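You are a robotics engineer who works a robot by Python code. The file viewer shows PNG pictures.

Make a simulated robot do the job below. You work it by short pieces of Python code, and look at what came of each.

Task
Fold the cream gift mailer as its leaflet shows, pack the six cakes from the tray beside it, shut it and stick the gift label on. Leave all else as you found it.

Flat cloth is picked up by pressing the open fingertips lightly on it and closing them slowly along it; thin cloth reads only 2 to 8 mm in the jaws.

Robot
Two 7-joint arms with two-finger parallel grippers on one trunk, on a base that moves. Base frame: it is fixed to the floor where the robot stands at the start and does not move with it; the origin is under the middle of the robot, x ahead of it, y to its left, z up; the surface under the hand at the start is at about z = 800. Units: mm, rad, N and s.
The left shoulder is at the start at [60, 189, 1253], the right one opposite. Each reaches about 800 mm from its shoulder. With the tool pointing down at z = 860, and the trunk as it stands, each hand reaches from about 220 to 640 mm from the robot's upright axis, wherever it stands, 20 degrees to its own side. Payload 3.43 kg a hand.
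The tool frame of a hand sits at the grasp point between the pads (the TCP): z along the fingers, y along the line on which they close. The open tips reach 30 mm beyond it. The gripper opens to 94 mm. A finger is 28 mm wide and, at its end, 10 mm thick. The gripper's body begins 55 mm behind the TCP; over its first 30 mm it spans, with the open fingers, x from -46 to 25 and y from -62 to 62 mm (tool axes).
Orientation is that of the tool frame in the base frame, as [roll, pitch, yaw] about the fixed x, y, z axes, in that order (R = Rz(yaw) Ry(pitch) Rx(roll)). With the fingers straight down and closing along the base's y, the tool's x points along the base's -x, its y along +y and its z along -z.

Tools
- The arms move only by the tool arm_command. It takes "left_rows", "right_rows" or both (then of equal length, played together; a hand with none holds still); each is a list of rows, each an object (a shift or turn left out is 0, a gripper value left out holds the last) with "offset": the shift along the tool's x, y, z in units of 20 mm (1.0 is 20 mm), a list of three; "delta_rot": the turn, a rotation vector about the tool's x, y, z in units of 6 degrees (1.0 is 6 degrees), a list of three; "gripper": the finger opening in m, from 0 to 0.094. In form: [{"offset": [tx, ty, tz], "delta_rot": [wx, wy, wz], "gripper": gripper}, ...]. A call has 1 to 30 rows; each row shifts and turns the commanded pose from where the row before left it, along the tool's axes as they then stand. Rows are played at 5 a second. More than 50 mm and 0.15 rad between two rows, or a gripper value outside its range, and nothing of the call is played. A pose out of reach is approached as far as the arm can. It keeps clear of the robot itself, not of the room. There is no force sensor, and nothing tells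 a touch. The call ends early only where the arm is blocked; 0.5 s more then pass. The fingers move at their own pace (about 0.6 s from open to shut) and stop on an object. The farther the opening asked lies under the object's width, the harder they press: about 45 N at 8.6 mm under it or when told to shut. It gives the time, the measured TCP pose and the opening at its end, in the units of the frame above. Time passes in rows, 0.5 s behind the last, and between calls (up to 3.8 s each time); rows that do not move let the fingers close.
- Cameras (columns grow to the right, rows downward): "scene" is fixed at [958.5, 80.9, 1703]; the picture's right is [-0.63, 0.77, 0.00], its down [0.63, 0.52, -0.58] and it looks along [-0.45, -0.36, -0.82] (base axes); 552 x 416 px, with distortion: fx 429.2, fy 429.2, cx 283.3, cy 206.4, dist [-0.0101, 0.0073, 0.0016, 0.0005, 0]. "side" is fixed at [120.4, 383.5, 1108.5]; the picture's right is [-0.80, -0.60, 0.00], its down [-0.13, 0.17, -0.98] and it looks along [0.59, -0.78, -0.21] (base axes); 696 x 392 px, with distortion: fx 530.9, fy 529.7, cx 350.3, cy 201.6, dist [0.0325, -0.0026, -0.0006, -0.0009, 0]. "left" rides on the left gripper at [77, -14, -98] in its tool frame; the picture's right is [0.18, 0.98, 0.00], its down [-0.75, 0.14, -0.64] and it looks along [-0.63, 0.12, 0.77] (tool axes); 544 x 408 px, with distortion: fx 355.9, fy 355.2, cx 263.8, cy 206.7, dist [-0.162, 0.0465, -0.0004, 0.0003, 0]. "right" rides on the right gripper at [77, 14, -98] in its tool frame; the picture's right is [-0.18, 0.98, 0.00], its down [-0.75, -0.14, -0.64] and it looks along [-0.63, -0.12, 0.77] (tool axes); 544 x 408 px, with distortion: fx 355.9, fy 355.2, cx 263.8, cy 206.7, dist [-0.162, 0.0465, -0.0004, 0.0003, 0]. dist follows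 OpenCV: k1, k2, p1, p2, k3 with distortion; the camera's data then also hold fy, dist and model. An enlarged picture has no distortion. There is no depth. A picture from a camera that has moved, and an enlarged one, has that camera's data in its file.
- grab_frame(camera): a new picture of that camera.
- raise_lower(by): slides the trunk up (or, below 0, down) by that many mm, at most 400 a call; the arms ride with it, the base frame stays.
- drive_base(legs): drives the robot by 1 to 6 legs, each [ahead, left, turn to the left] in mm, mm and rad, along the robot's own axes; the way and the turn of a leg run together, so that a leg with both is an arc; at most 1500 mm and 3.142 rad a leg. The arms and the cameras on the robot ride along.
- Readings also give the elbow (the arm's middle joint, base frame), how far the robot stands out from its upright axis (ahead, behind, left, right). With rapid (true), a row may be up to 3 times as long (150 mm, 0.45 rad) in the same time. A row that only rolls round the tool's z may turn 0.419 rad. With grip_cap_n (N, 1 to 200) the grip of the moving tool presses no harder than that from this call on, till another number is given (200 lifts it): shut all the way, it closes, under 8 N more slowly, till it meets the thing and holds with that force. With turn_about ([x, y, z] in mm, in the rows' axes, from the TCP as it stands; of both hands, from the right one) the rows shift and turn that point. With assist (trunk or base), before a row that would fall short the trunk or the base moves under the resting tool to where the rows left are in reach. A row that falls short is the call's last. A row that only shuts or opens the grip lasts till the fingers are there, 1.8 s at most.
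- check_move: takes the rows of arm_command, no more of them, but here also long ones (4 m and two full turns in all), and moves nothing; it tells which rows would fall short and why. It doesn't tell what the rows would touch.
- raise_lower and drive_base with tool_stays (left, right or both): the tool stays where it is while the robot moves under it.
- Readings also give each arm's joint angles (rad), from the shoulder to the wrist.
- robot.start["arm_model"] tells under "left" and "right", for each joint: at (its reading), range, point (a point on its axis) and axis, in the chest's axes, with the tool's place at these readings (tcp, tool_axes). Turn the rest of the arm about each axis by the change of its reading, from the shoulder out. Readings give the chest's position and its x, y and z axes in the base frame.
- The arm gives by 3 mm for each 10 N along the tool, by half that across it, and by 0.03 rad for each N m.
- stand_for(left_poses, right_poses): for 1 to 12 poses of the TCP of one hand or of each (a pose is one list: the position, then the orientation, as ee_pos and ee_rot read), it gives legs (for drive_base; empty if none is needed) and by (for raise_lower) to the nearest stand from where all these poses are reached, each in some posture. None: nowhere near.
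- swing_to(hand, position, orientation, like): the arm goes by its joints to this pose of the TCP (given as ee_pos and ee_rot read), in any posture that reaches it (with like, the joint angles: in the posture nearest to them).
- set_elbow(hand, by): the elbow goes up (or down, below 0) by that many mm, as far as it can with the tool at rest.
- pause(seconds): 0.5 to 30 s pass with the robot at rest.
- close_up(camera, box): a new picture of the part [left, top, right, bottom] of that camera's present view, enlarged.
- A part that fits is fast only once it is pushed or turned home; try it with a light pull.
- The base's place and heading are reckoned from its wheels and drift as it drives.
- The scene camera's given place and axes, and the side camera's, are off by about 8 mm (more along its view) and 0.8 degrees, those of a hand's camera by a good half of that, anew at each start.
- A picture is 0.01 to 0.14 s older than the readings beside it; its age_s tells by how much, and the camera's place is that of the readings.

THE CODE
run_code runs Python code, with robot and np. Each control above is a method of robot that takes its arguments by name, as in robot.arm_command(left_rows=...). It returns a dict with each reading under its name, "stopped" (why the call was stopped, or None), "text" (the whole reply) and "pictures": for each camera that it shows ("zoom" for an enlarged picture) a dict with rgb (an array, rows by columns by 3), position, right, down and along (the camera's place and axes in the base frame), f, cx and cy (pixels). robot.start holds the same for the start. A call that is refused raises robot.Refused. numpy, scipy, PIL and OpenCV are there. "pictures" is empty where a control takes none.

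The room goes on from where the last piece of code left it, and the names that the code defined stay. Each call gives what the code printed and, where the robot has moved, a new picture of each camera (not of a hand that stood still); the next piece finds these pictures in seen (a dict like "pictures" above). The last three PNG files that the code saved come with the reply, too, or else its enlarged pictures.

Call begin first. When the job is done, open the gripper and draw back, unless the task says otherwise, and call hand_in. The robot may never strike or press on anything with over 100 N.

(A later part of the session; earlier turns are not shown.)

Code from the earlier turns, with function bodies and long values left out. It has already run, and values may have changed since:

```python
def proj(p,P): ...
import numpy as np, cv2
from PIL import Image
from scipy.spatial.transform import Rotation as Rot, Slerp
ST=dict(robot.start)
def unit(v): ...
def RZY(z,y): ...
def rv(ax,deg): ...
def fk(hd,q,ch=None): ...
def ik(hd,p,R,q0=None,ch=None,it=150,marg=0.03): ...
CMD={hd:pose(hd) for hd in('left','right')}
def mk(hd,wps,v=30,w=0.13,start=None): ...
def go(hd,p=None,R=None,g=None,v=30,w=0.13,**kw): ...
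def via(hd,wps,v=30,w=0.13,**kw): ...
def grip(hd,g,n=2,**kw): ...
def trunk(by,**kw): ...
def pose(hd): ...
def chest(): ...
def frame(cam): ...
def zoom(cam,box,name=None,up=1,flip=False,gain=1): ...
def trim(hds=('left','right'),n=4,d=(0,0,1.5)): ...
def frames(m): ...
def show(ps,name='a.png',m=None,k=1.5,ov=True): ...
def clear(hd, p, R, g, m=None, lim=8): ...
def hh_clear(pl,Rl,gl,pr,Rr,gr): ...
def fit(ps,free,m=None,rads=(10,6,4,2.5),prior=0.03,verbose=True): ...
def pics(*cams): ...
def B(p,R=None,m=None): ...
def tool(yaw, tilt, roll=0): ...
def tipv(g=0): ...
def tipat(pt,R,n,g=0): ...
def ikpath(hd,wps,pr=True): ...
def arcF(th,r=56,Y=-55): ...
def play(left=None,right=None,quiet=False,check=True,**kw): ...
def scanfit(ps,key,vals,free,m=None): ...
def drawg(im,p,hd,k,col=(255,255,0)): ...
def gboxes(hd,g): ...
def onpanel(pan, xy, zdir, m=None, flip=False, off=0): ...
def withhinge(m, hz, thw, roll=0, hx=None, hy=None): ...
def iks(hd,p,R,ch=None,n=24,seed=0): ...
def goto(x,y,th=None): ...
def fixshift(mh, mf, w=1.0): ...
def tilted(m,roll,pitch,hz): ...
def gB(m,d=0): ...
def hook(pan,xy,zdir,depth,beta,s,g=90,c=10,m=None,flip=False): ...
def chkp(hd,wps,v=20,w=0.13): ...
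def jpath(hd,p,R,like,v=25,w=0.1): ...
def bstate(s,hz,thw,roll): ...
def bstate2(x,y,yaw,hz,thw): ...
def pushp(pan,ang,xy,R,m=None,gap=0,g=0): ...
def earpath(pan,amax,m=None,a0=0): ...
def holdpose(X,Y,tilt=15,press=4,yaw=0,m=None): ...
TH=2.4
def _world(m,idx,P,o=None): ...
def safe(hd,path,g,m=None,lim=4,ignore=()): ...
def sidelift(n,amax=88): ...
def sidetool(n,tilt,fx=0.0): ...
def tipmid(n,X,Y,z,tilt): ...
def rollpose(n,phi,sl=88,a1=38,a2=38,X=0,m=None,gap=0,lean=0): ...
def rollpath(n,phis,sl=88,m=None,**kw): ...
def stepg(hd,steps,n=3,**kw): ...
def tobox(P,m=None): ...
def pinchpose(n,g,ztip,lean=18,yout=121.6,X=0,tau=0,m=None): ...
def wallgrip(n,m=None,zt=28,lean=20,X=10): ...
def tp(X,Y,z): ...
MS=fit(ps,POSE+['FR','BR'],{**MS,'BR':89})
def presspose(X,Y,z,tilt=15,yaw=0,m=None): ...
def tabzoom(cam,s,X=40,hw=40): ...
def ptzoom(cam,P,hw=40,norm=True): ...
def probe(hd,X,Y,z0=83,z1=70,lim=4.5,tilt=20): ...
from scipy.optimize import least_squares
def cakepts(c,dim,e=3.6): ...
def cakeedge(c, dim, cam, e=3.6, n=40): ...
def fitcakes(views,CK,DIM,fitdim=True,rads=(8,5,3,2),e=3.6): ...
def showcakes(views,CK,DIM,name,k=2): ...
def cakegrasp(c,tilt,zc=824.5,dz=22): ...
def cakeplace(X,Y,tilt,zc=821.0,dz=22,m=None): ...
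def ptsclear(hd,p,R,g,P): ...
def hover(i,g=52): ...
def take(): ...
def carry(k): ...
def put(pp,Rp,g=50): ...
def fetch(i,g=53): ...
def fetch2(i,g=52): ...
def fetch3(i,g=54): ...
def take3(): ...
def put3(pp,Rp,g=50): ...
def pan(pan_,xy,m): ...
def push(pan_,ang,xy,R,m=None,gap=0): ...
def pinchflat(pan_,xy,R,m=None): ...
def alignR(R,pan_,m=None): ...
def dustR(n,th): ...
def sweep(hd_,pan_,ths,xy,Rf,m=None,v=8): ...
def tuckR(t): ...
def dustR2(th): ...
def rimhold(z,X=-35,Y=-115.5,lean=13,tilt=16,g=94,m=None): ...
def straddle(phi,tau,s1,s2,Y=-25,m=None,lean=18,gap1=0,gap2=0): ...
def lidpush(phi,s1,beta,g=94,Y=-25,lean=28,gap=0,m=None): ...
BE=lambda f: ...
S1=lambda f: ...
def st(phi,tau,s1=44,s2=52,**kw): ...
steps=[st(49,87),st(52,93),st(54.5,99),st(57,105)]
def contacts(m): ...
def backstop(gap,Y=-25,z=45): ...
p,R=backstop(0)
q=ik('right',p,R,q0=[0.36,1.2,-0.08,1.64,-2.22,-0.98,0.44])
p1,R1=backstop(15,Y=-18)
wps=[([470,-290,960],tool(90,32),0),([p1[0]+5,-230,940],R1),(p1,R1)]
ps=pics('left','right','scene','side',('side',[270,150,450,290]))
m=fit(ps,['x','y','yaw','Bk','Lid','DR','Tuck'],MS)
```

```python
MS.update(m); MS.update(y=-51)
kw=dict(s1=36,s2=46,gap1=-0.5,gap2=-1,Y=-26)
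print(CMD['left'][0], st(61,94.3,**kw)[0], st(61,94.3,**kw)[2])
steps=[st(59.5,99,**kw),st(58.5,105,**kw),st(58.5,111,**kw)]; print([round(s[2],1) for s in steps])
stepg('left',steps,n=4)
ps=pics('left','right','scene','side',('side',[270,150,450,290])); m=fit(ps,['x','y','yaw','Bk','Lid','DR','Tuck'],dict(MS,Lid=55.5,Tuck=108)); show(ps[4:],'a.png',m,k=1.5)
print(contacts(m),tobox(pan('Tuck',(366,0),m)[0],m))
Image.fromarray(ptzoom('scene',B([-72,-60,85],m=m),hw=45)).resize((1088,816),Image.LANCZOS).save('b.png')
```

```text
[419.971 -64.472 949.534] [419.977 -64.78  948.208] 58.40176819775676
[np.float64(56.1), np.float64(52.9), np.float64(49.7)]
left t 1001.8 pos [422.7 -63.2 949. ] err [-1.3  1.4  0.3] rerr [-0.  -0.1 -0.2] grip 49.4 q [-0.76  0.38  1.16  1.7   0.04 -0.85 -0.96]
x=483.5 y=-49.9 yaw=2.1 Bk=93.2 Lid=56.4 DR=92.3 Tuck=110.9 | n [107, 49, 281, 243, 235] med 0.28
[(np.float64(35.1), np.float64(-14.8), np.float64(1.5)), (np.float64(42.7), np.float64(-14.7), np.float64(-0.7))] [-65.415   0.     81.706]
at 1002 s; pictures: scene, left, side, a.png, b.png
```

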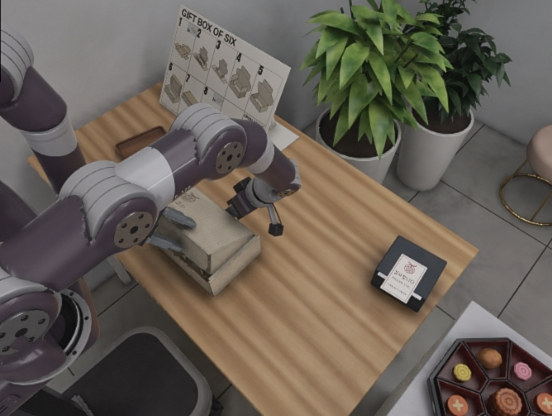

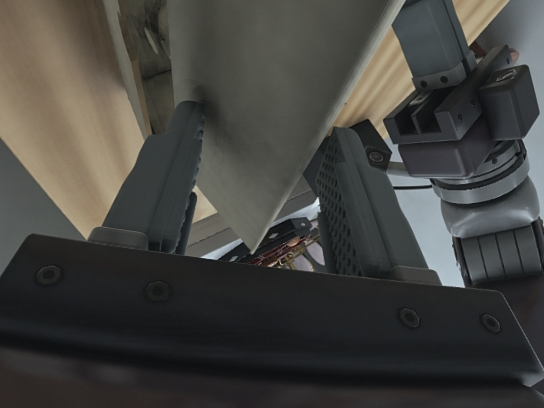

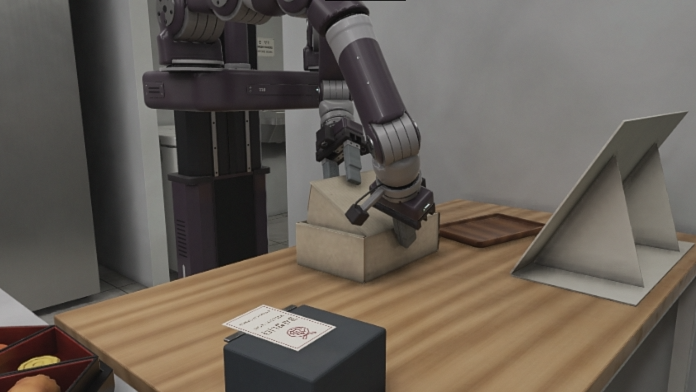

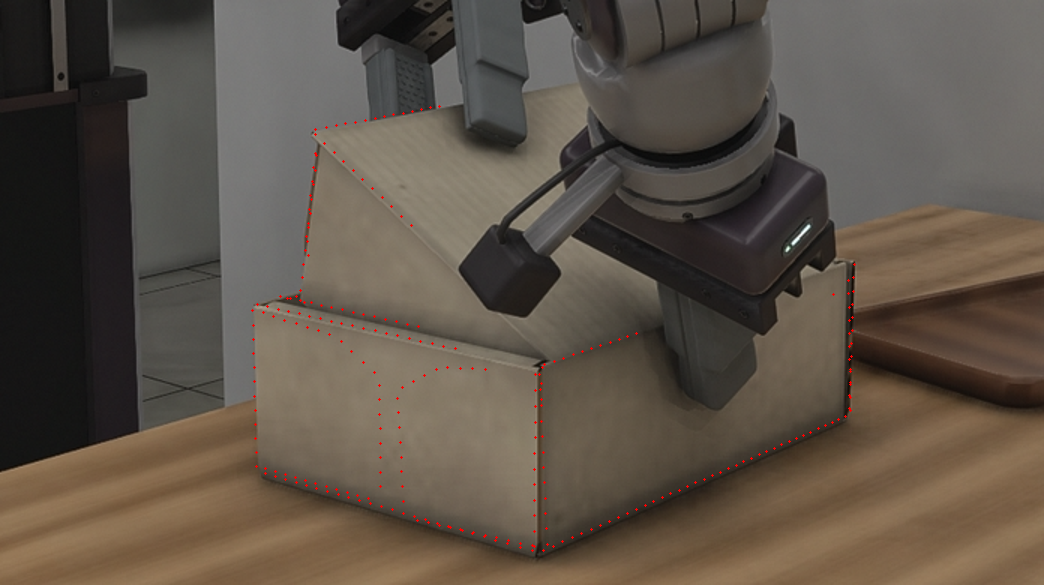

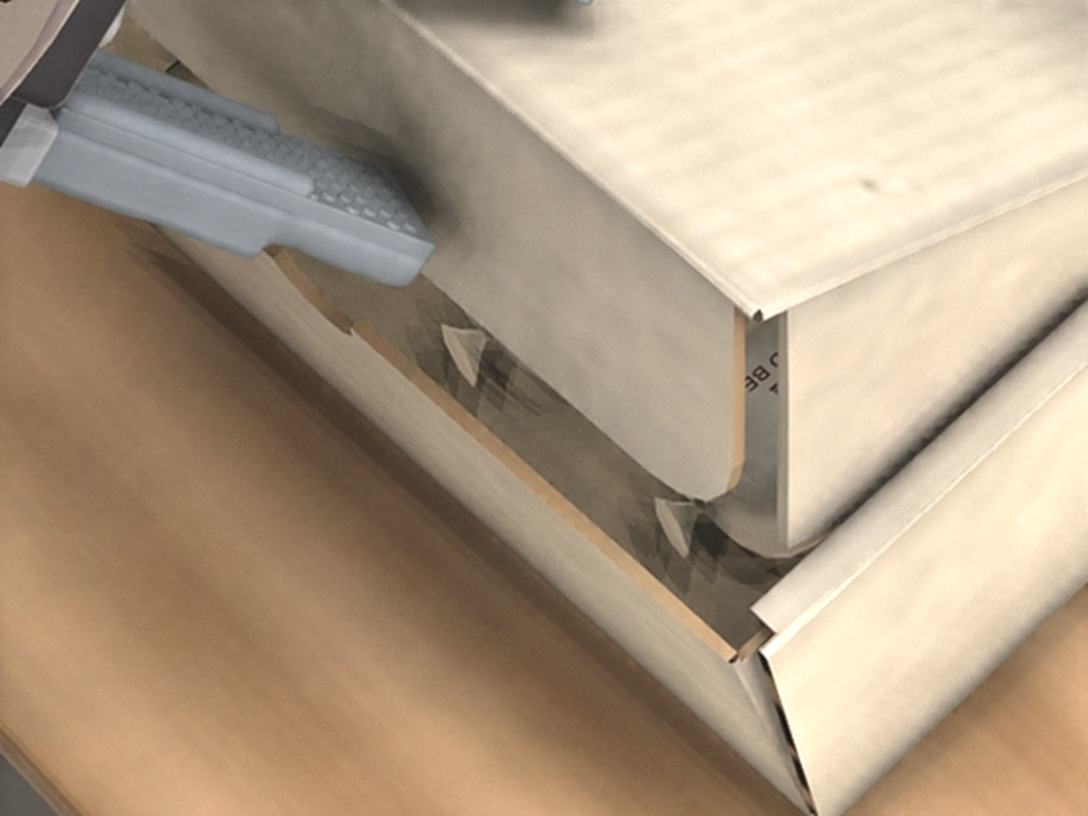

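```python
MS.update(m); MS.update(y=-51)
kw=dict(s1=35,s2=44,gap1=0,gap2=-1,Y=-26)
off=CMD['left'][0]-st(59.6,111,**kw)[0]; print(off, st(59.6,111,**kw)[2], Rot.from_matrix(CMD['left'][1].T@st(59.6,111,**kw)[1]).magnitude())
wps=[(st(f,111,**kw)[0]+off,st(f,111,**kw)[1]) for f in (61,63,65,67,68.5)]
via('left',wps,v=4)
ps=pics('left','right','scene','side',('side',[270,150,450,290])); m=fit(ps,['x','y','yaw','Bk','Lid','DR','Tuck'],dict(MS,Lid=65,Tuck=110))
print(contacts(m),tobox(pan('Tuck',(366,0),m)[0],m))
Image.fromarray(ptzoom('scene',B([-72,-60,85],m=m),hw=45)).resize((1088,816),Image.LANCZOS).save('b.png')
```

```text
[2.025 0.04  1.009] 48.32938229563093 0.012982989338618404
left t 1003.7 pos [414.4 -63.7 929.8] err [-0.1  1.3  2.7] rerr [-0.5  0.6 -0.2] grip 49.8 q [-0.86  0.49  1.25  1.59  0.21 -1.06 -1.05]
x=483.6 y=-50.5 yaw=2.3 Bk=93.5 Lid=63.7 DR=93.9 Tuck=113.3 | n [98, 66, 258, 239, 222] med 0.29
[(np.float64(35.7), np.float64(-14.3), np.float64(2.0)), (np.float64(43.5), np.float64(-14.2), np.float64(-0.2))] [-62.456   0.     63.381]
at 1004 s; pictures: scene, left, side, b.png
```

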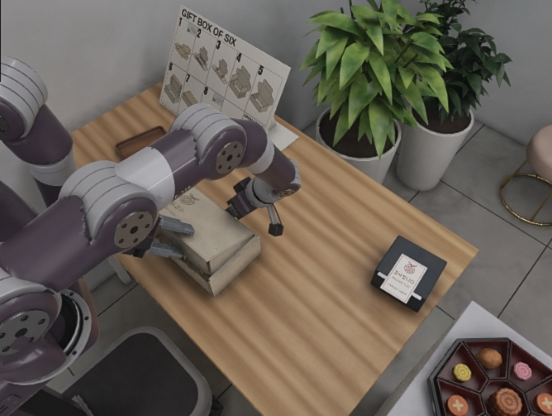

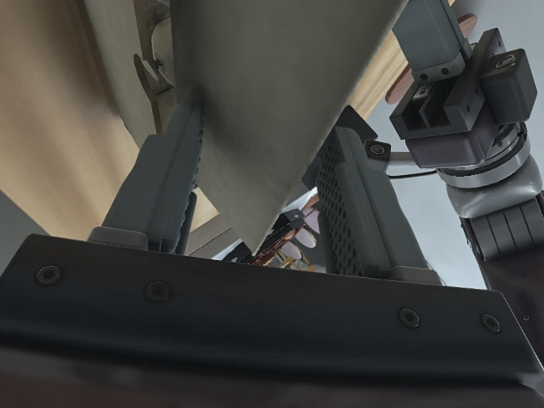

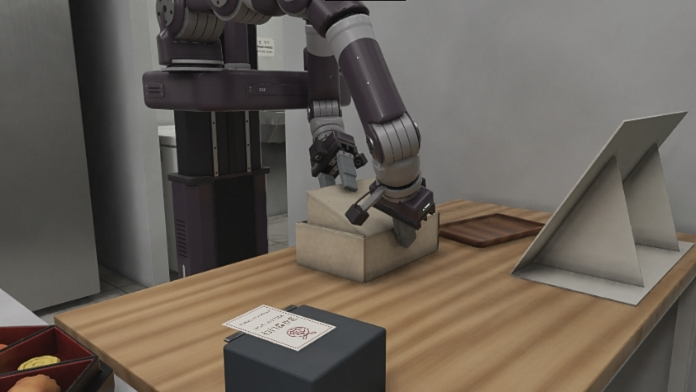

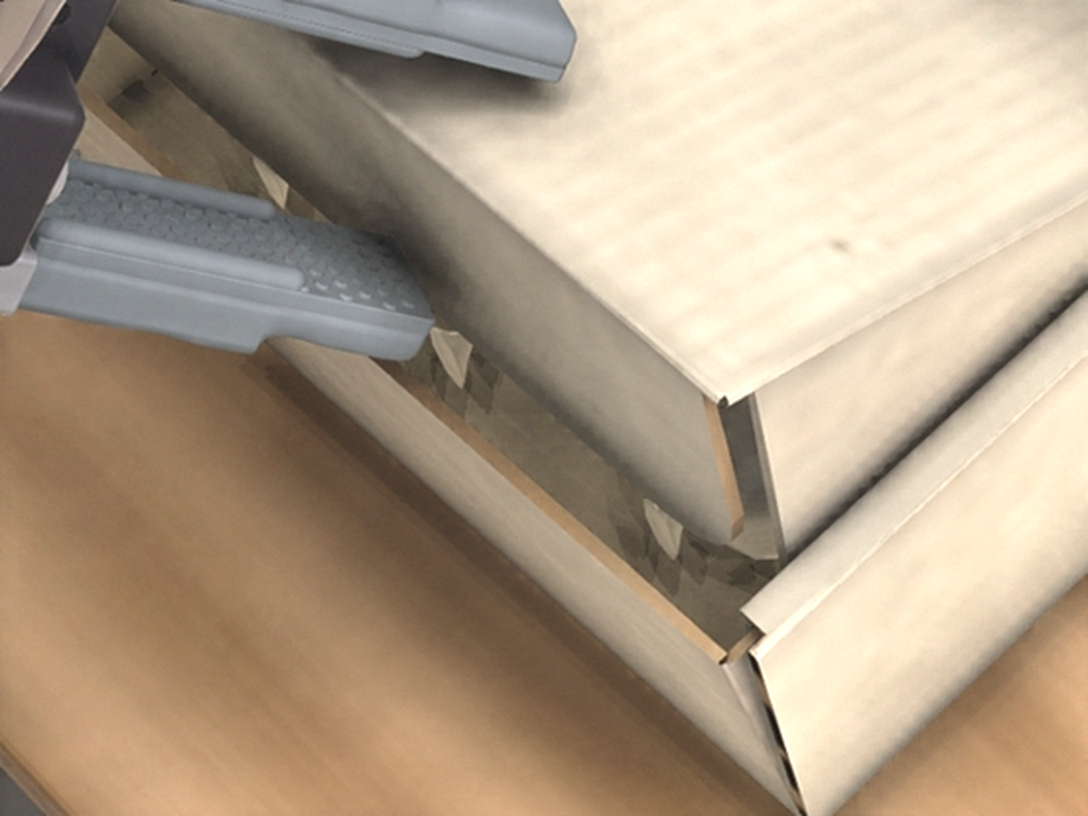

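```python
MS.update(m); MS.update(y=-51)
p,R=CMD['left']; b0=np.degrees(np.arctan2(R[2,1],R[0,1])); print(b0)
def lp(f,b,**k): return lidpush(f,35.5,b,g=49.7,Y=-26,**k)[:2]
off=p-lp(67.2,b0)[0]; print(off)
wps=[(lp(f,b)[0]+off,lp(f,b)[1]) for f,b in((67.2,b0-6),(67.6,b0-12),(68,b0-18),(68.5,b0-24),(69,10))]
via('left',wps,v=5,w=0.06)
ps=pics('left','scene','side',('side',[270,150,450,290])); m=fit(ps,['x','y','yaw','Bk','Lid','Tuck'],dict(MS,Lid=65,Tuck=101))
wps=[(lp(f,10)[0]+off,lp(f,10)[1]) for f in(72,75,78,81)]
via('left',wps,v=4,w=0.06)
ps=pics('left','scene','side',('side',[270,150,450,290])); m=fit(ps,['x','y','yaw','Bk','Lid','Tuck'],dict(m,Lid=77,Tuck=94))
Image.fromarray(ptzoom('scene',B([-30,-40,85],m=m),hw=60)).resize((1088,816),Image.LANCZOS).save('b.png')
```

```text
44.02257334764514
[ 1.244  0.346 -0.623]
left t 1006.4 pos [424.1 -63.5 946.5] err [0.3 1.1 0.8] rerr [-0.3  0.4 -0.3] grip 49.5 q [-0.57  0.49  0.86  1.74 -0.71 -0.48 -0.28]
x=483.0 y=-50.9 yaw=2.3 Bk=93.5 Lid=65.5 Tuck=100.0 | n [91, 267, 241, 226] med 0.25
left t 1009.1 pos [418.4 -63.8 924.5] err [1.  1.  1.2] rerr [-0.2  0.3 -0.2] grip 49.3 q [-0.59  0.54  0.91  1.68 -0.64 -0.52 -0.34]
x=481.8 y=-50.1 yaw=2.3 Bk=93.0 Lid=78.7 Tuck=93.9 | n [129, 248, 233, 230] med 0.27
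at 1009 s; pictures: scene, left, side, b.png
```

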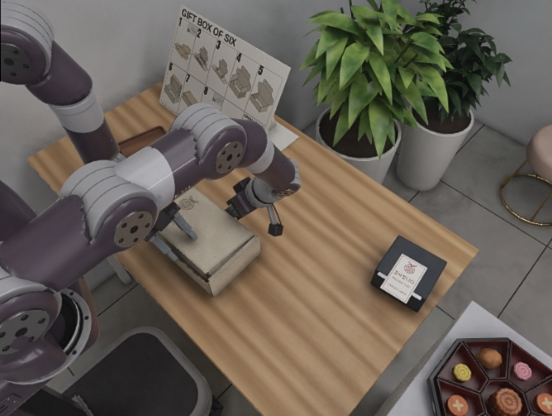

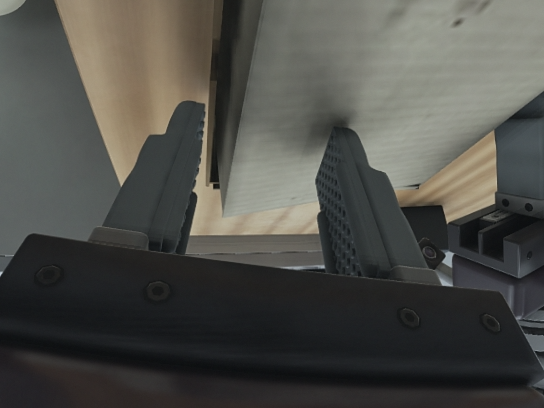

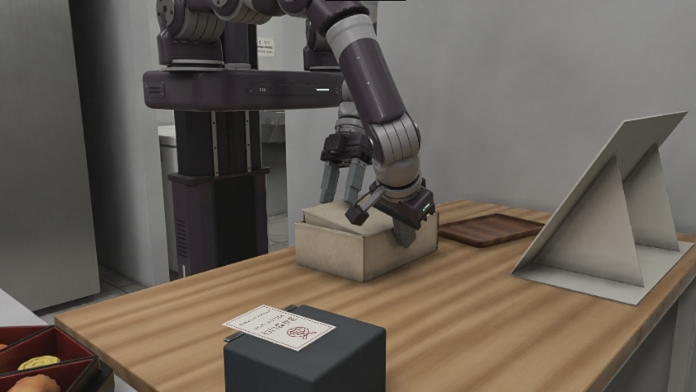

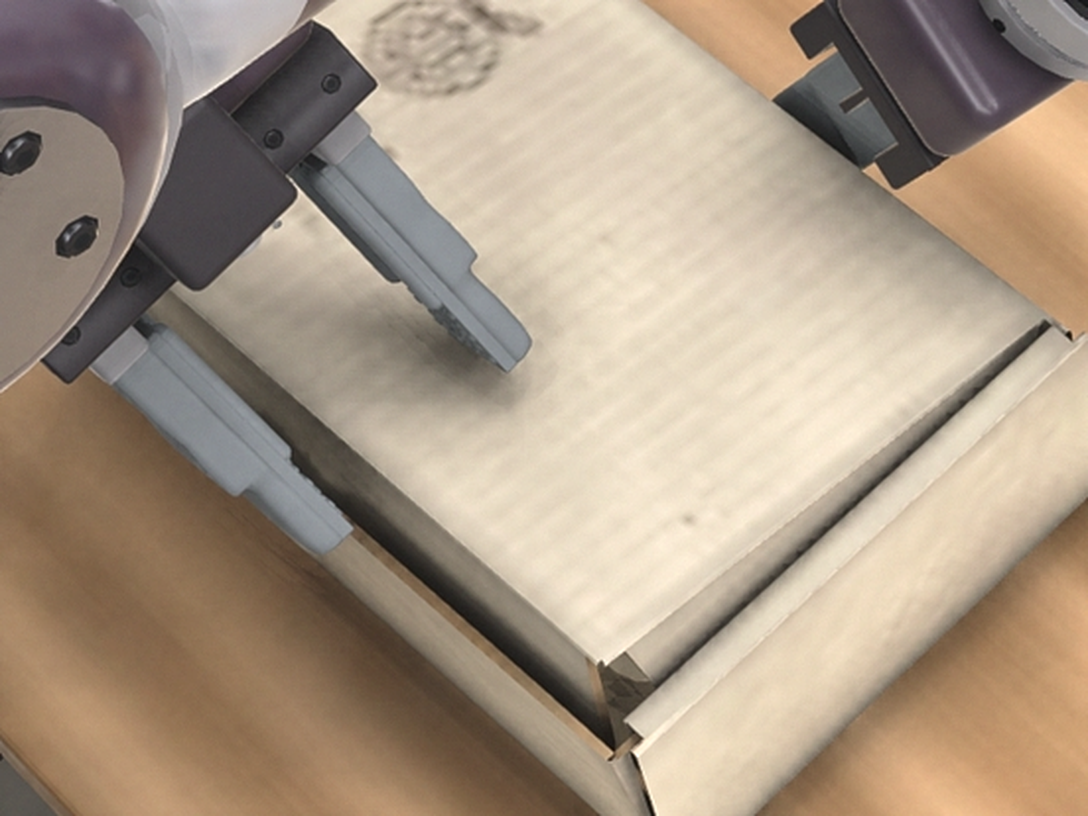

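```python
MS.update(m); MS.update(y=-51)
for f,b in((83,7),(85.5,5),(88,4),(89.5,4),(90.7,4),(91.7,4),(92.7,4),(93.7,4)):
    p,R=lp(f,b); p=p+off; go('left',p,R,v=3,w=0.05,quiet=True); e=pose('left')[0][2]-p[2]; print(f,round(p[2],1),round(pose('left')[0][2],1),round(e,1))
    if e>3.8: break
ps=pics('left','right','scene','side',('side',[270,150,450,290])); m=fit(ps,['x','y','yaw','Bk','Lid'],dict(MS,Lid=87,Tuck=88))
Image.fromarray(ptzoom('scene',B([-30,-40,85],m=m),hw=60)).resize((1088,816),Image.LANCZOS).save('b.png')
```

```text
83 921.0 922.6 1.6
85.5 917.2 917.2 0.0
88 912.8 913.6 0.8
89.5 909.9 912.4 2.5
90.7 907.5 910.3 2.8
91.7 905.6 907.5 1.9
92.7 903.6 906.1 2.5
93.7 901.7 905.6 3.9
x=481.6 y=-49.9 yaw=2.1 Bk=92.8 Lid=88.3 | n [160, 113, 272, 227, 226] med 0.24
at 1015 s; pictures: scene, left, side, b.png
```

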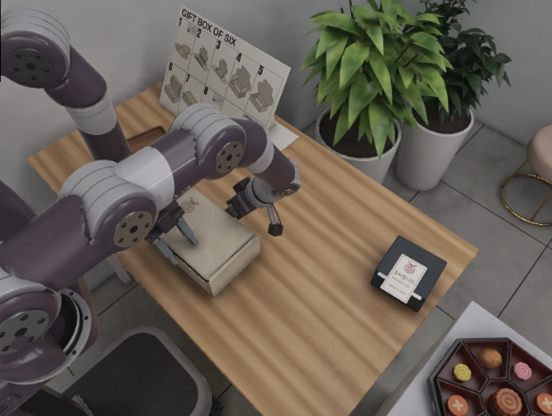

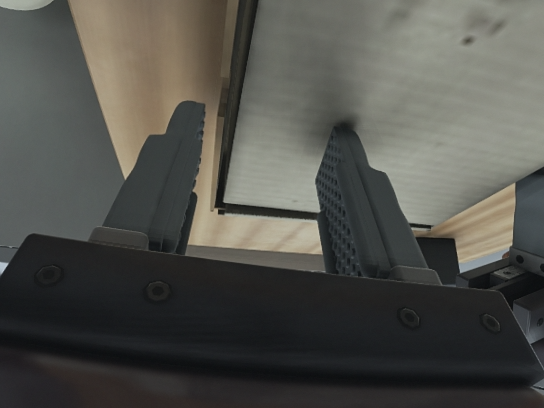

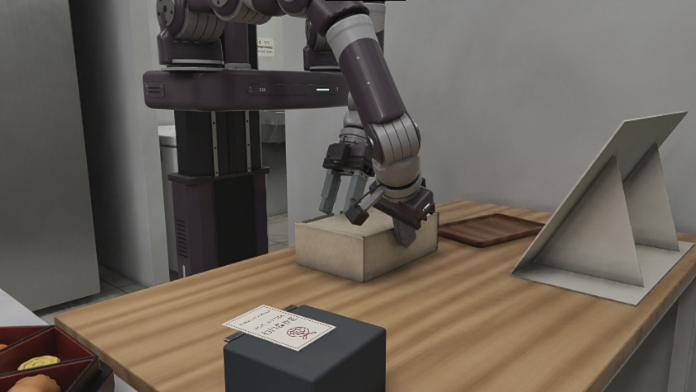

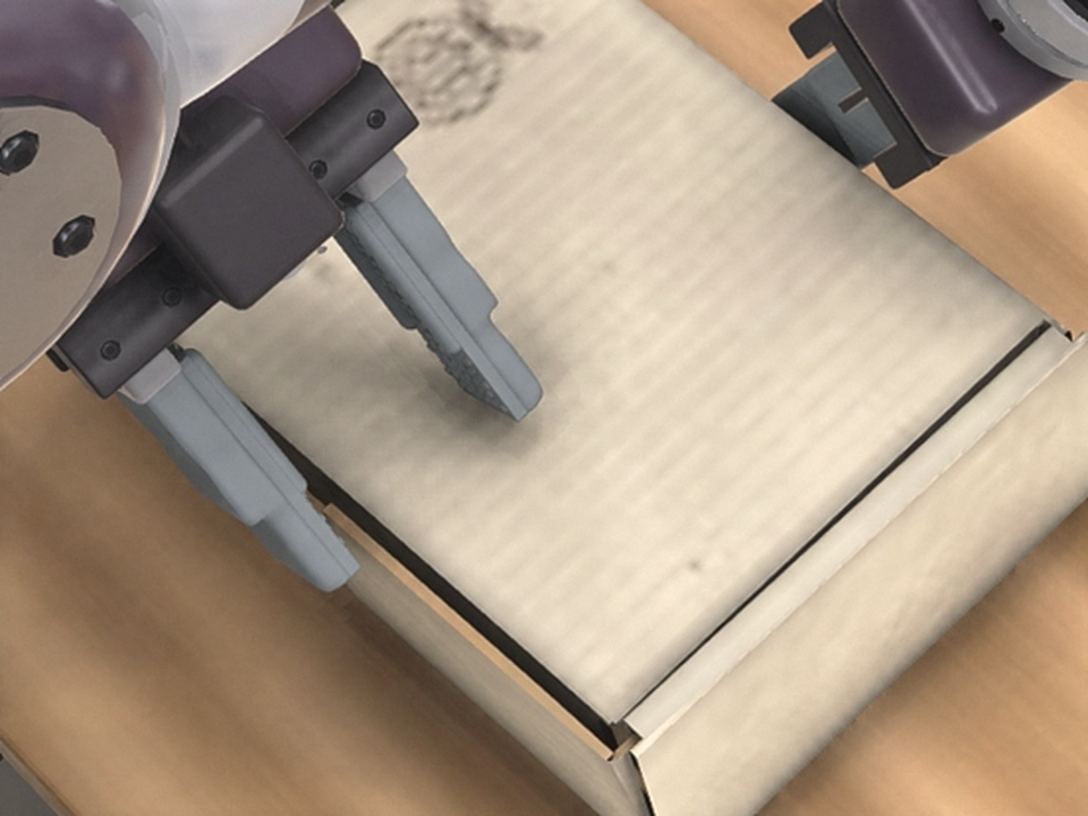

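```python
MS.update(m); MS.update(y=-51)
p,R=CMD['left']; go('left',p+[0,0,14],R,v=1.5,quiet=True); go('left',p+[0,0,50],R,v=6,quiet=True)
p,R=CMD['right']; go('right',p+[15,0,0],R,v=5,quiet=True); go('right',p+[25,-150,80],R,v=20,quiet=True)
go('left',[420,110,990],tool(-35,30),quiet=True)
ps=pics('left','right','scene','side',('side',[270,170,450,290])); m=scanfit(ps,'Lid',[76,81,86],['x','y','yaw','Bk','Lid','F'],dict(MS,Tuck=89))
zoom('side',[270,180,450,290],'a.png',up=1.5);
```

```text
x=483.0 y=-52.6 yaw=1.8 Bk=93.3 Lid=84.9 F=89.4 | n [254, 182, 235, 319, 297] med 0.32
at 1024 s; pictures: scene, right, left, side, a.png
```

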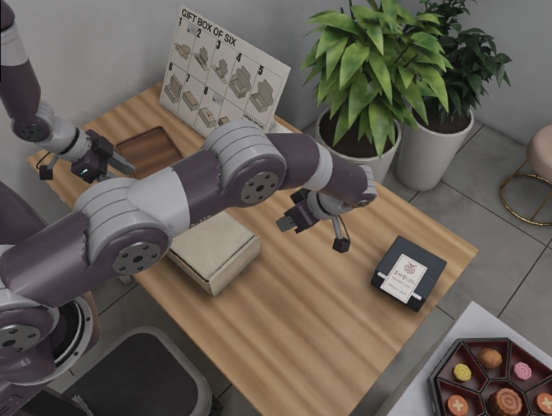

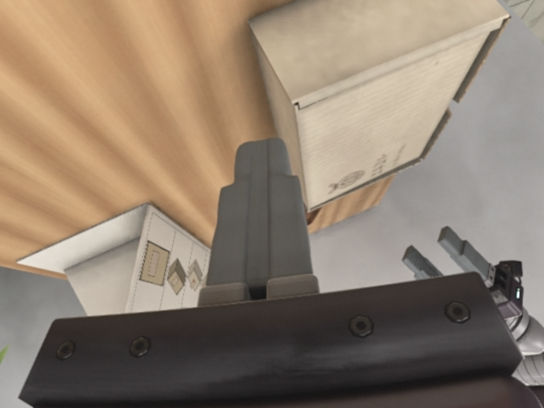

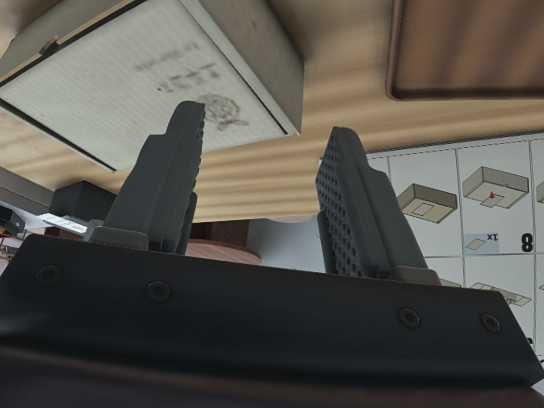

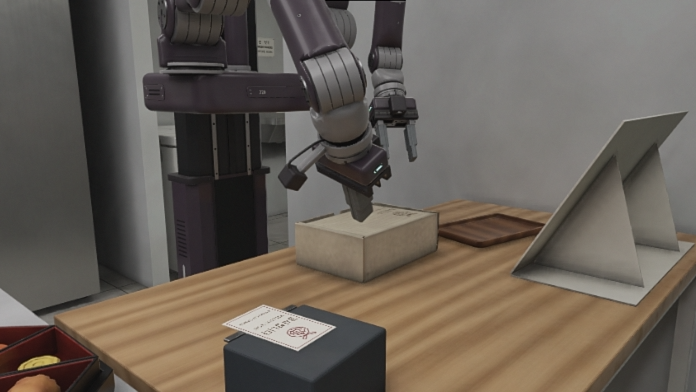

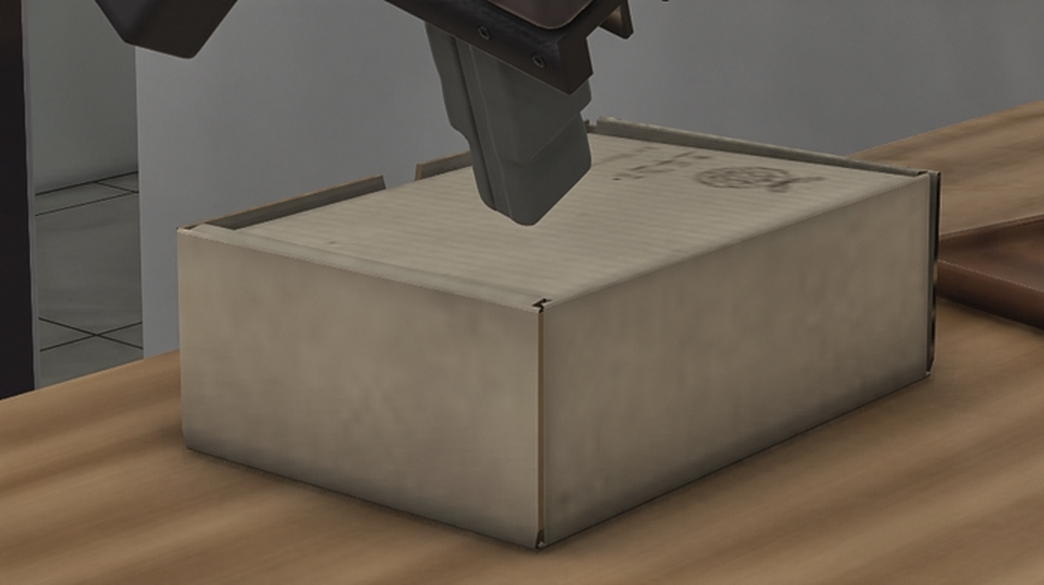

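```python
m=fit(ps,['x','y','yaw','Bk','Lid','F'],dict(m,Lid=89),rads=(4,2.5)); MS.update(m)
zsL=zoom('side',[205,285,395,392],'a.png',up=1.6); zcL=zoom('scene',[355,230,465,313],'b.png',up=2)
go('right',[520,-330,1000],tool(40,30),g=80,quiet=True)
p=np.array([610,-440,960.]); R=tool(-15,25); q=ik('right',p,R,q0=[0.5,0.8,0.4,1.7,0,-0.4,0])[0]; print(q.round(2),fk('right',q)[2].round(0))
play(right=jpath('right',p,R,q))
r1=frame('right'); Image.fromarray(r1['rgb'][::-1,::-1]).resize((1088,816),Image.LANCZOS).save('c.png')
```

```text
x=483.1 y=-52.9 yaw=1.8 Bk=93.1 Lid=89.6 F=89.2 | n [267, 267, 221, 356, 348] med 0.27
[ 0.54  1.17 -0.22  1.75 -1.76 -0.12  1.5 ] [[ 148. -188. 1148.]
 [ 148. -188. 1248.]
 [ 273. -264. 1311.]
 [ 400. -341. 1375.]
 [ 459. -377. 1312.]
 [ 526. -418. 1146.]
 [ 555. -425. 1082.]]
right t 1028.0 pos [ 613.5 -439.8  959.8] err [ 3.5  0.2 -0.2] rerr [0.2 0.1 0. ] grip 79.4 q [ 0.54  1.09 -0.07  1.68 -1.81 -0.12  1.55]
at 1028 s; pictures: scene, right, side, a.png, b.png, c.png
```

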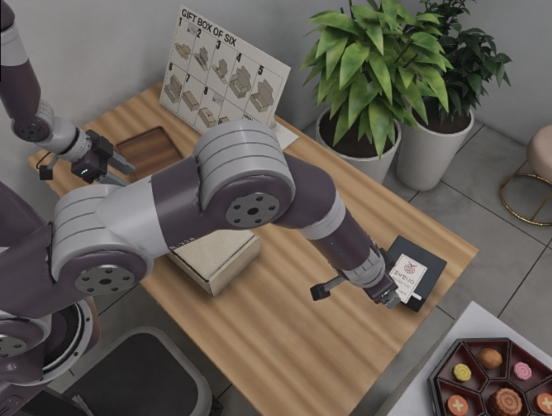

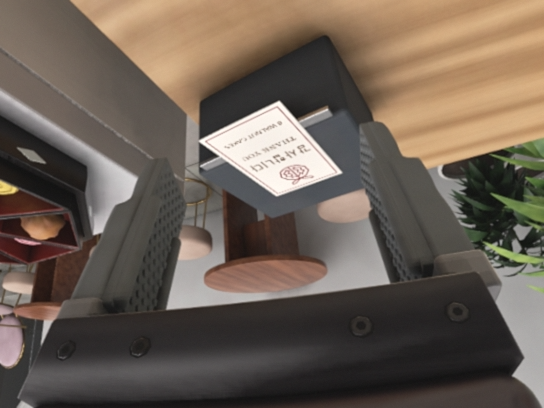

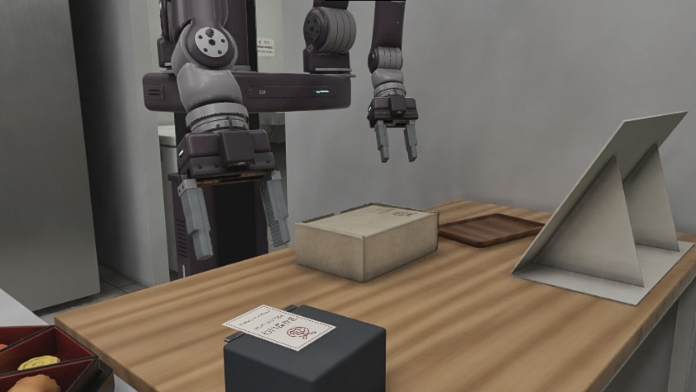

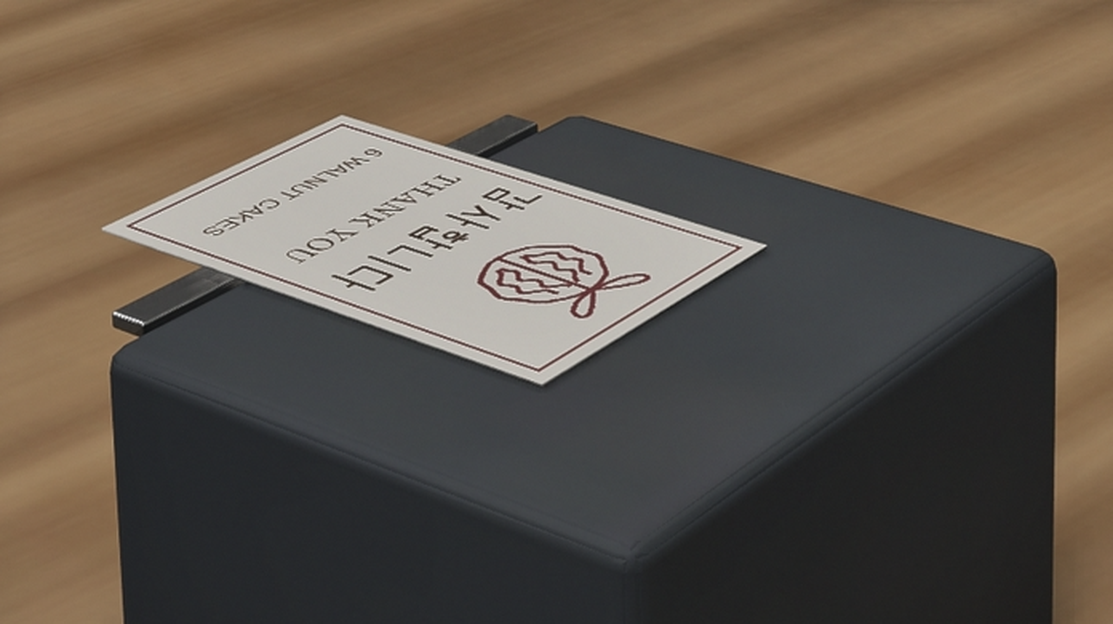

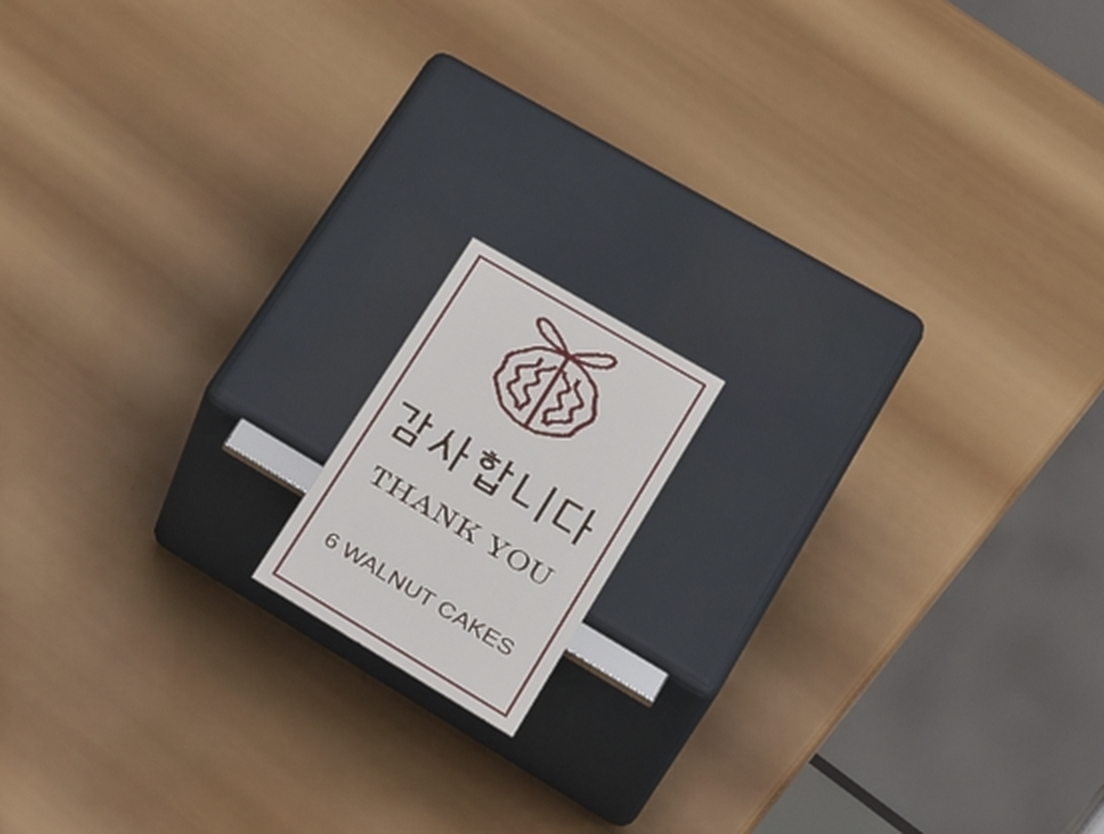

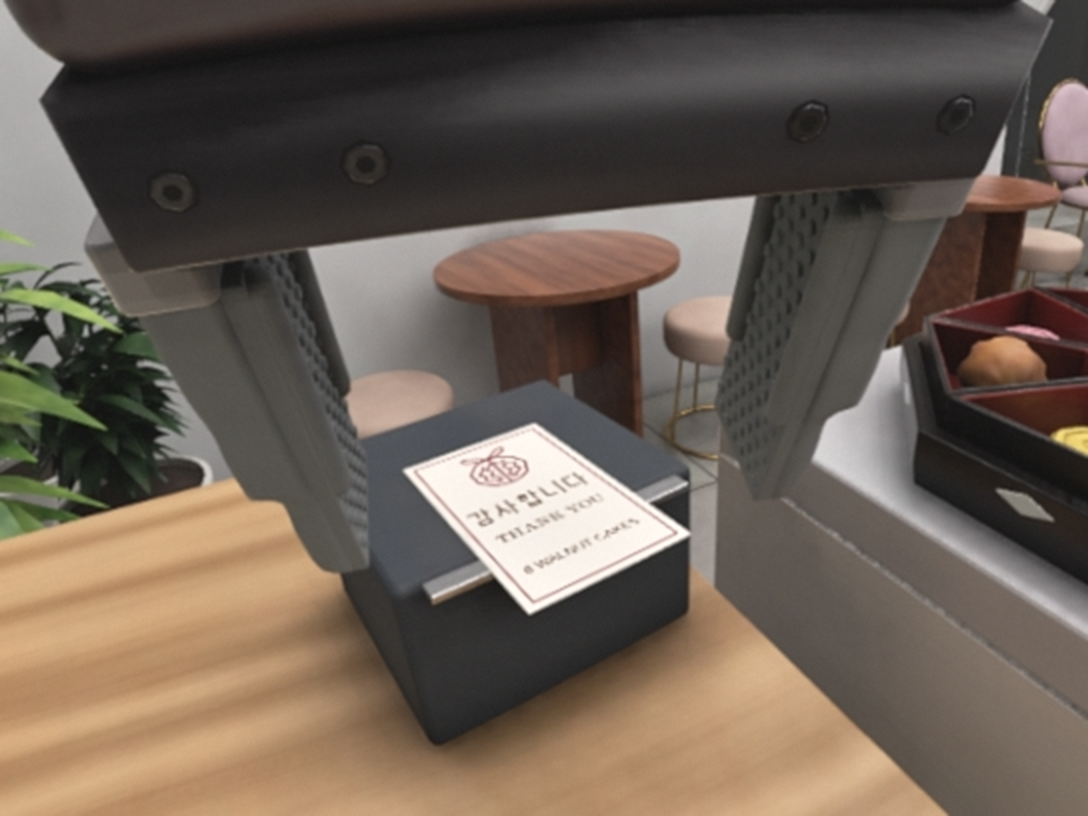

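```python
def px(uv,k): return (np.array(uv,float)+0.5)/k-0.5
def flip(uv,k=2,W=544,H=408): q=px(uv,k); return np.array([W-1-q[0],H-1-q[1]])
def tri2(obs):
    s=least_squares(lambda P:np.concatenate([(proj(p,P[None])[0]-uv)*np.linalg.norm(P-p['position'])/p['f'] for p,uv in obs]),[700,-450,880.]); return s.x,np.abs(s.fun).max()
LAB={}
for k,a,b,c in(('NL',(343,115),(252,577),(529,615)),('NR',(102,229),(514,737),(691,535)),('FL',(767,245),(472,237),(402,468)),('FR',(542,385),(725,381),(535,422))):
    LAB[k],e=tri2([(zsL,px(a,1.6)),(zcL,px(b,2)),(r1,flip(c))]); print(k,LAB[k].round(1),round(e,1))
for k,a,b in(('barL',(509,115),(223,444)),('barR',(113,311),(654,699)),('barLb',(537,126),(242,419)),('topFL',(1056,258),(440,53)),('topFR',(640,562),(924,322))):
    P,e=tri2([(zsL,px(a,1.6)),(zcL,px(b,2))]); LAB[k]=P; print(k,P.round(1),round(e,1))
u=(LAB['FL']+LAB['FR']-LAB['NL']-LAB['NR'])/2; print(np.linalg.norm(u),np.degrees(np.arctan2(u[1],u[0])),np.linalg.norm(LAB['NL']-LAB['NR']))
u=unit(u); N=(LAB['NL']+LAB['NR'])/2; print(N,[(LAB[k]-N)@u for k in('barL','barR','barLb')])
```

```text
NL [ 650.  -438.3  874.3] 3.5
NR [ 657.4 -497.4  874.5] 3.2
FL [ 749.4 -425.8  874.6] 3.5
FR [ 756.7 -485.   874.6] 3.9
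barL [ 671.9 -413.7  872.8] 0.8
barR [ 685.2 -512.4  873.6] 0.6
barLb [ 679.5 -413.2  872.6] 0.6
topFL [ 786.1 -390.5  871.3] 0.9
topFR [ 801.7 -505.9  870.9] 1.2
100.15120224447146 7.1423911333935015 59.54429619272375
[ 653.66  -467.85   874.442] [np.float64(24.833034451075033), np.float64(25.714067752400446), np.float64(32.39928042628391)]
at 1028 s; pictures: none, as the robot has not moved
```

```python
uL=unit([u[0],u[1],0]); RLb=RZY(uL,[0,0,1]); print(RLb.round(2))
pG=N+uL*(19-32)
for d in (70,0):
    s=iks('right',pG-uL*d,RLb,None,n=16)
    for q in s[:4]: print(d,np.round(q,2),fk('right',q)[2][3:].round(0).tolist())
c=chest(); c2=(c[0]+[-200,0,0],c[1])
Rp=rv([0,0,1],MS['yaw'])@rv([0,1,0],12)@RZY([1,0,0],[0,0,1]); pp=B([50,-20,77])-Rp[:,2]*(100+13)
for q in iks('right',pp,Rp,c2,n=16)[:4]: print('place',pp.round(0),np.round(q,2),fk('right',q,c2)[2][3:].round(0).tolist())
```

```text
[[-0.12  0.    0.99]
 [ 0.99  0.    0.12]
 [ 0.    1.    0.  ]]
70 [ 0.96  1.6   0.92  0.12 -1.14 -1.34  2.02] [[276.0, -372.0, 1095.0], [317.0, -431.0, 1036.0], [368.0, -504.0, 874.0], [437.0, -495.0, 874.0]]
0 [ 0.81  1.78  0.65  0.07 -1.04 -1.21  2.11] [[308.0, -357.0, 1071.0], [362.0, -415.0, 1022.0], [437.0, -495.0, 874.0], [507.0, -486.0, 875.0]]
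place [423. -75. 900.] [-0.38  1.27  0.6   1.4   0.34 -1.48  1.61] [[222.0, -82.0, 1216.0], [244.0, -73.0, 1126.0], [223.0, -81.0, 943.0], [291.0, -79.0, 929.0]]
at 1028 s; pictures: none, as the robot has not moved
```

```python
RLb=rv([0,0,1],-12)@RZY(uL,[0,0,1]); pG=N+uL*18-RLb[:,2]*32
go('left',[430,210,1070],tool(0,35),quiet=True)
p=np.array([520,-420,1060.]); R=tool(-5,45); q=ik('right',p,R,q0=[0.7,0.6,0.7,1.9,-0.3,-0.9,0])[0]
play(right=jpath('right',p,R,q))
trunk(-90); trim(); print(chest()[0],CMD['left'][0],CMD['right'][0])
p0=pG-RLb[:,2]*75+[0,0,50]
s=iks('right',p0,RLb,None,n=16)
for q in s[:4]: print(np.round(q,2),fk('right',q)[2][2:].round(0).tolist())
```

```text
right t 1031.1 pos [ 520.3 -419.  1060.9] err [0.3 1.  0.9] rerr [-0.2  0.   0. ] grip 79.4 q [ 0.75  0.41  0.53  1.95 -0.88 -0.6   0.27]
None [635.8, -472.8, 1157.1] [-727.0, 263.0]
left trim [ 0.48 -0.66 -0.45] [-0.05  0.17 -0.03] sd [0.78 0.9  0.58]
right trim [-0.31  0.44 -0.18] [-0.    0.    0.09] sd [0.8  0.4  0.58]
[  90.177    0.42  1157.1  ] [432.338 209.745 980.85 ] [ 520.186 -419.665  970.425]
[ 0.86  0.63  1.54  0.63 -0.81 -1.33  1.82] [[208.0, -260.0, 1285.0], [280.0, -345.0, 1167.0], [320.0, -392.0, 1097.0], [361.0, -439.0, 924.0], [430.0, -445.0, 924.0]]
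at 1035 s; pictures: scene, right, left, side
```

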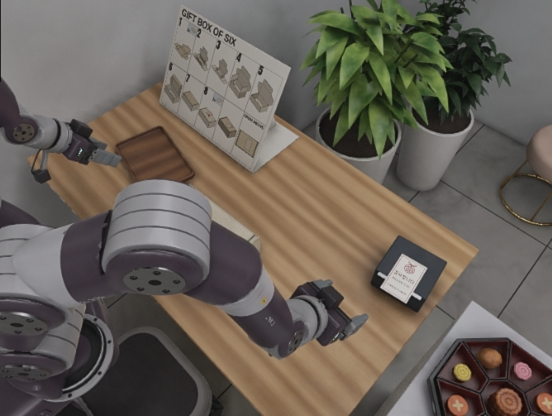

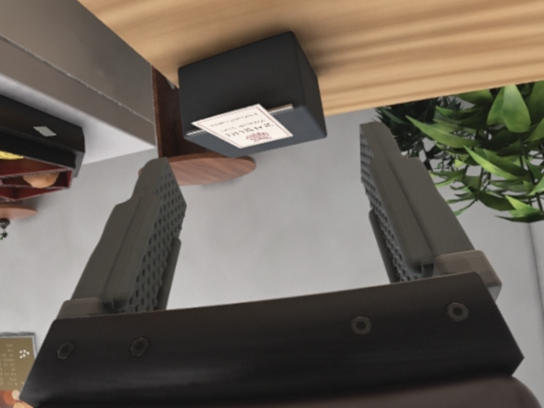

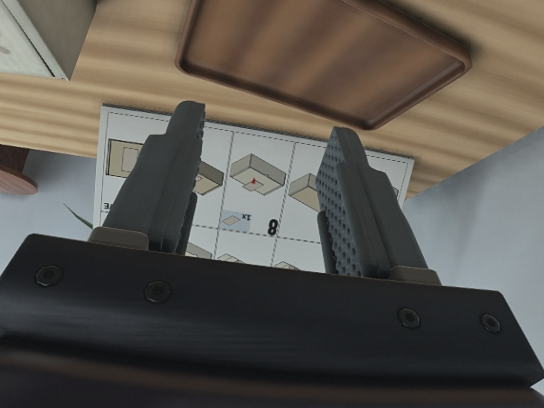

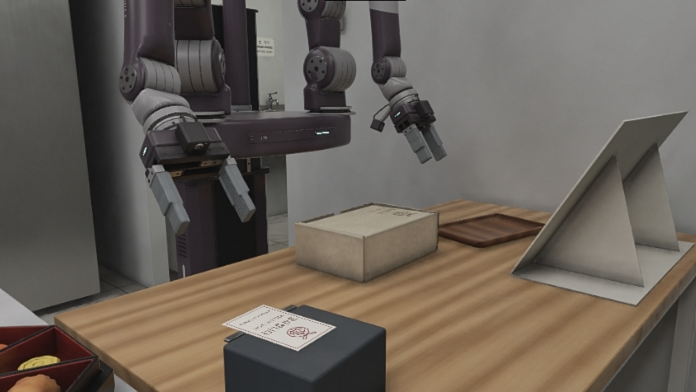

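```python
path=jpath('right',p0,RLb,s[0]); print(np.array([a[0] for a in path])[::3].round(0).tolist())
grip('right',26,2,quiet=True)
play(right=path)
go('right',pG-RLb[:,2]*75,RLb,v=12,quiet=True)
r2=frame('right')
go('right',pG-RLb[:,2]*45,RLb,v=10)
r3=frame('right'); Image.fromarray(r3['rgb']).resize((1088,816),Image.LANCZOS).save('a.png')
print({k:proj(r3,v[None])[0].round(1) for k,v in LAB.items()})
zoom('side',[130,260,370,392],'b.png',up=1.6);
```

```text
[[531.0, -426.0, 966.0], [556.0, -443.0, 953.0], [573.0, -455.0, 942.0], [581.0, -462.0, 932.0], [580.0, -464.0, 926.0], [570.0, -460.0, 924.0]]
right t 1040.4 pos [ 565.4 -456.4  923.4] err [ 0.5  0.1 -1. ] rerr [ 0.1 -0.1  0.1] grip 26.7 q [ 0.86  1.06  0.55  1.55 -0.78 -1.58  1.57]
right t 1042.7 pos [ 596.3 -457.7  872.8] err [ 1.5  1.4 -1.6] rerr [0.1 0.  0.2] grip 26.7 q [ 0.8   1.26  0.49  1.34 -0.72 -1.54  1.61]
{'NL': array([262.4,  95.2]), 'NR': array([282.5, 183.5]), 'FL': array([257.,   8.]), 'FR': array([272.6,  85.5]), 'barL': array([248. ,  25.6]), 'barR': array([282.2, 173.1]), 'barLb': array([247.7,  19.8]), 'topFL': array([241.9, -56.6]), 'topFR': array([270.8,  85.5])}
at 1043 s; pictures: scene, right, side, a.png, b.png
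```

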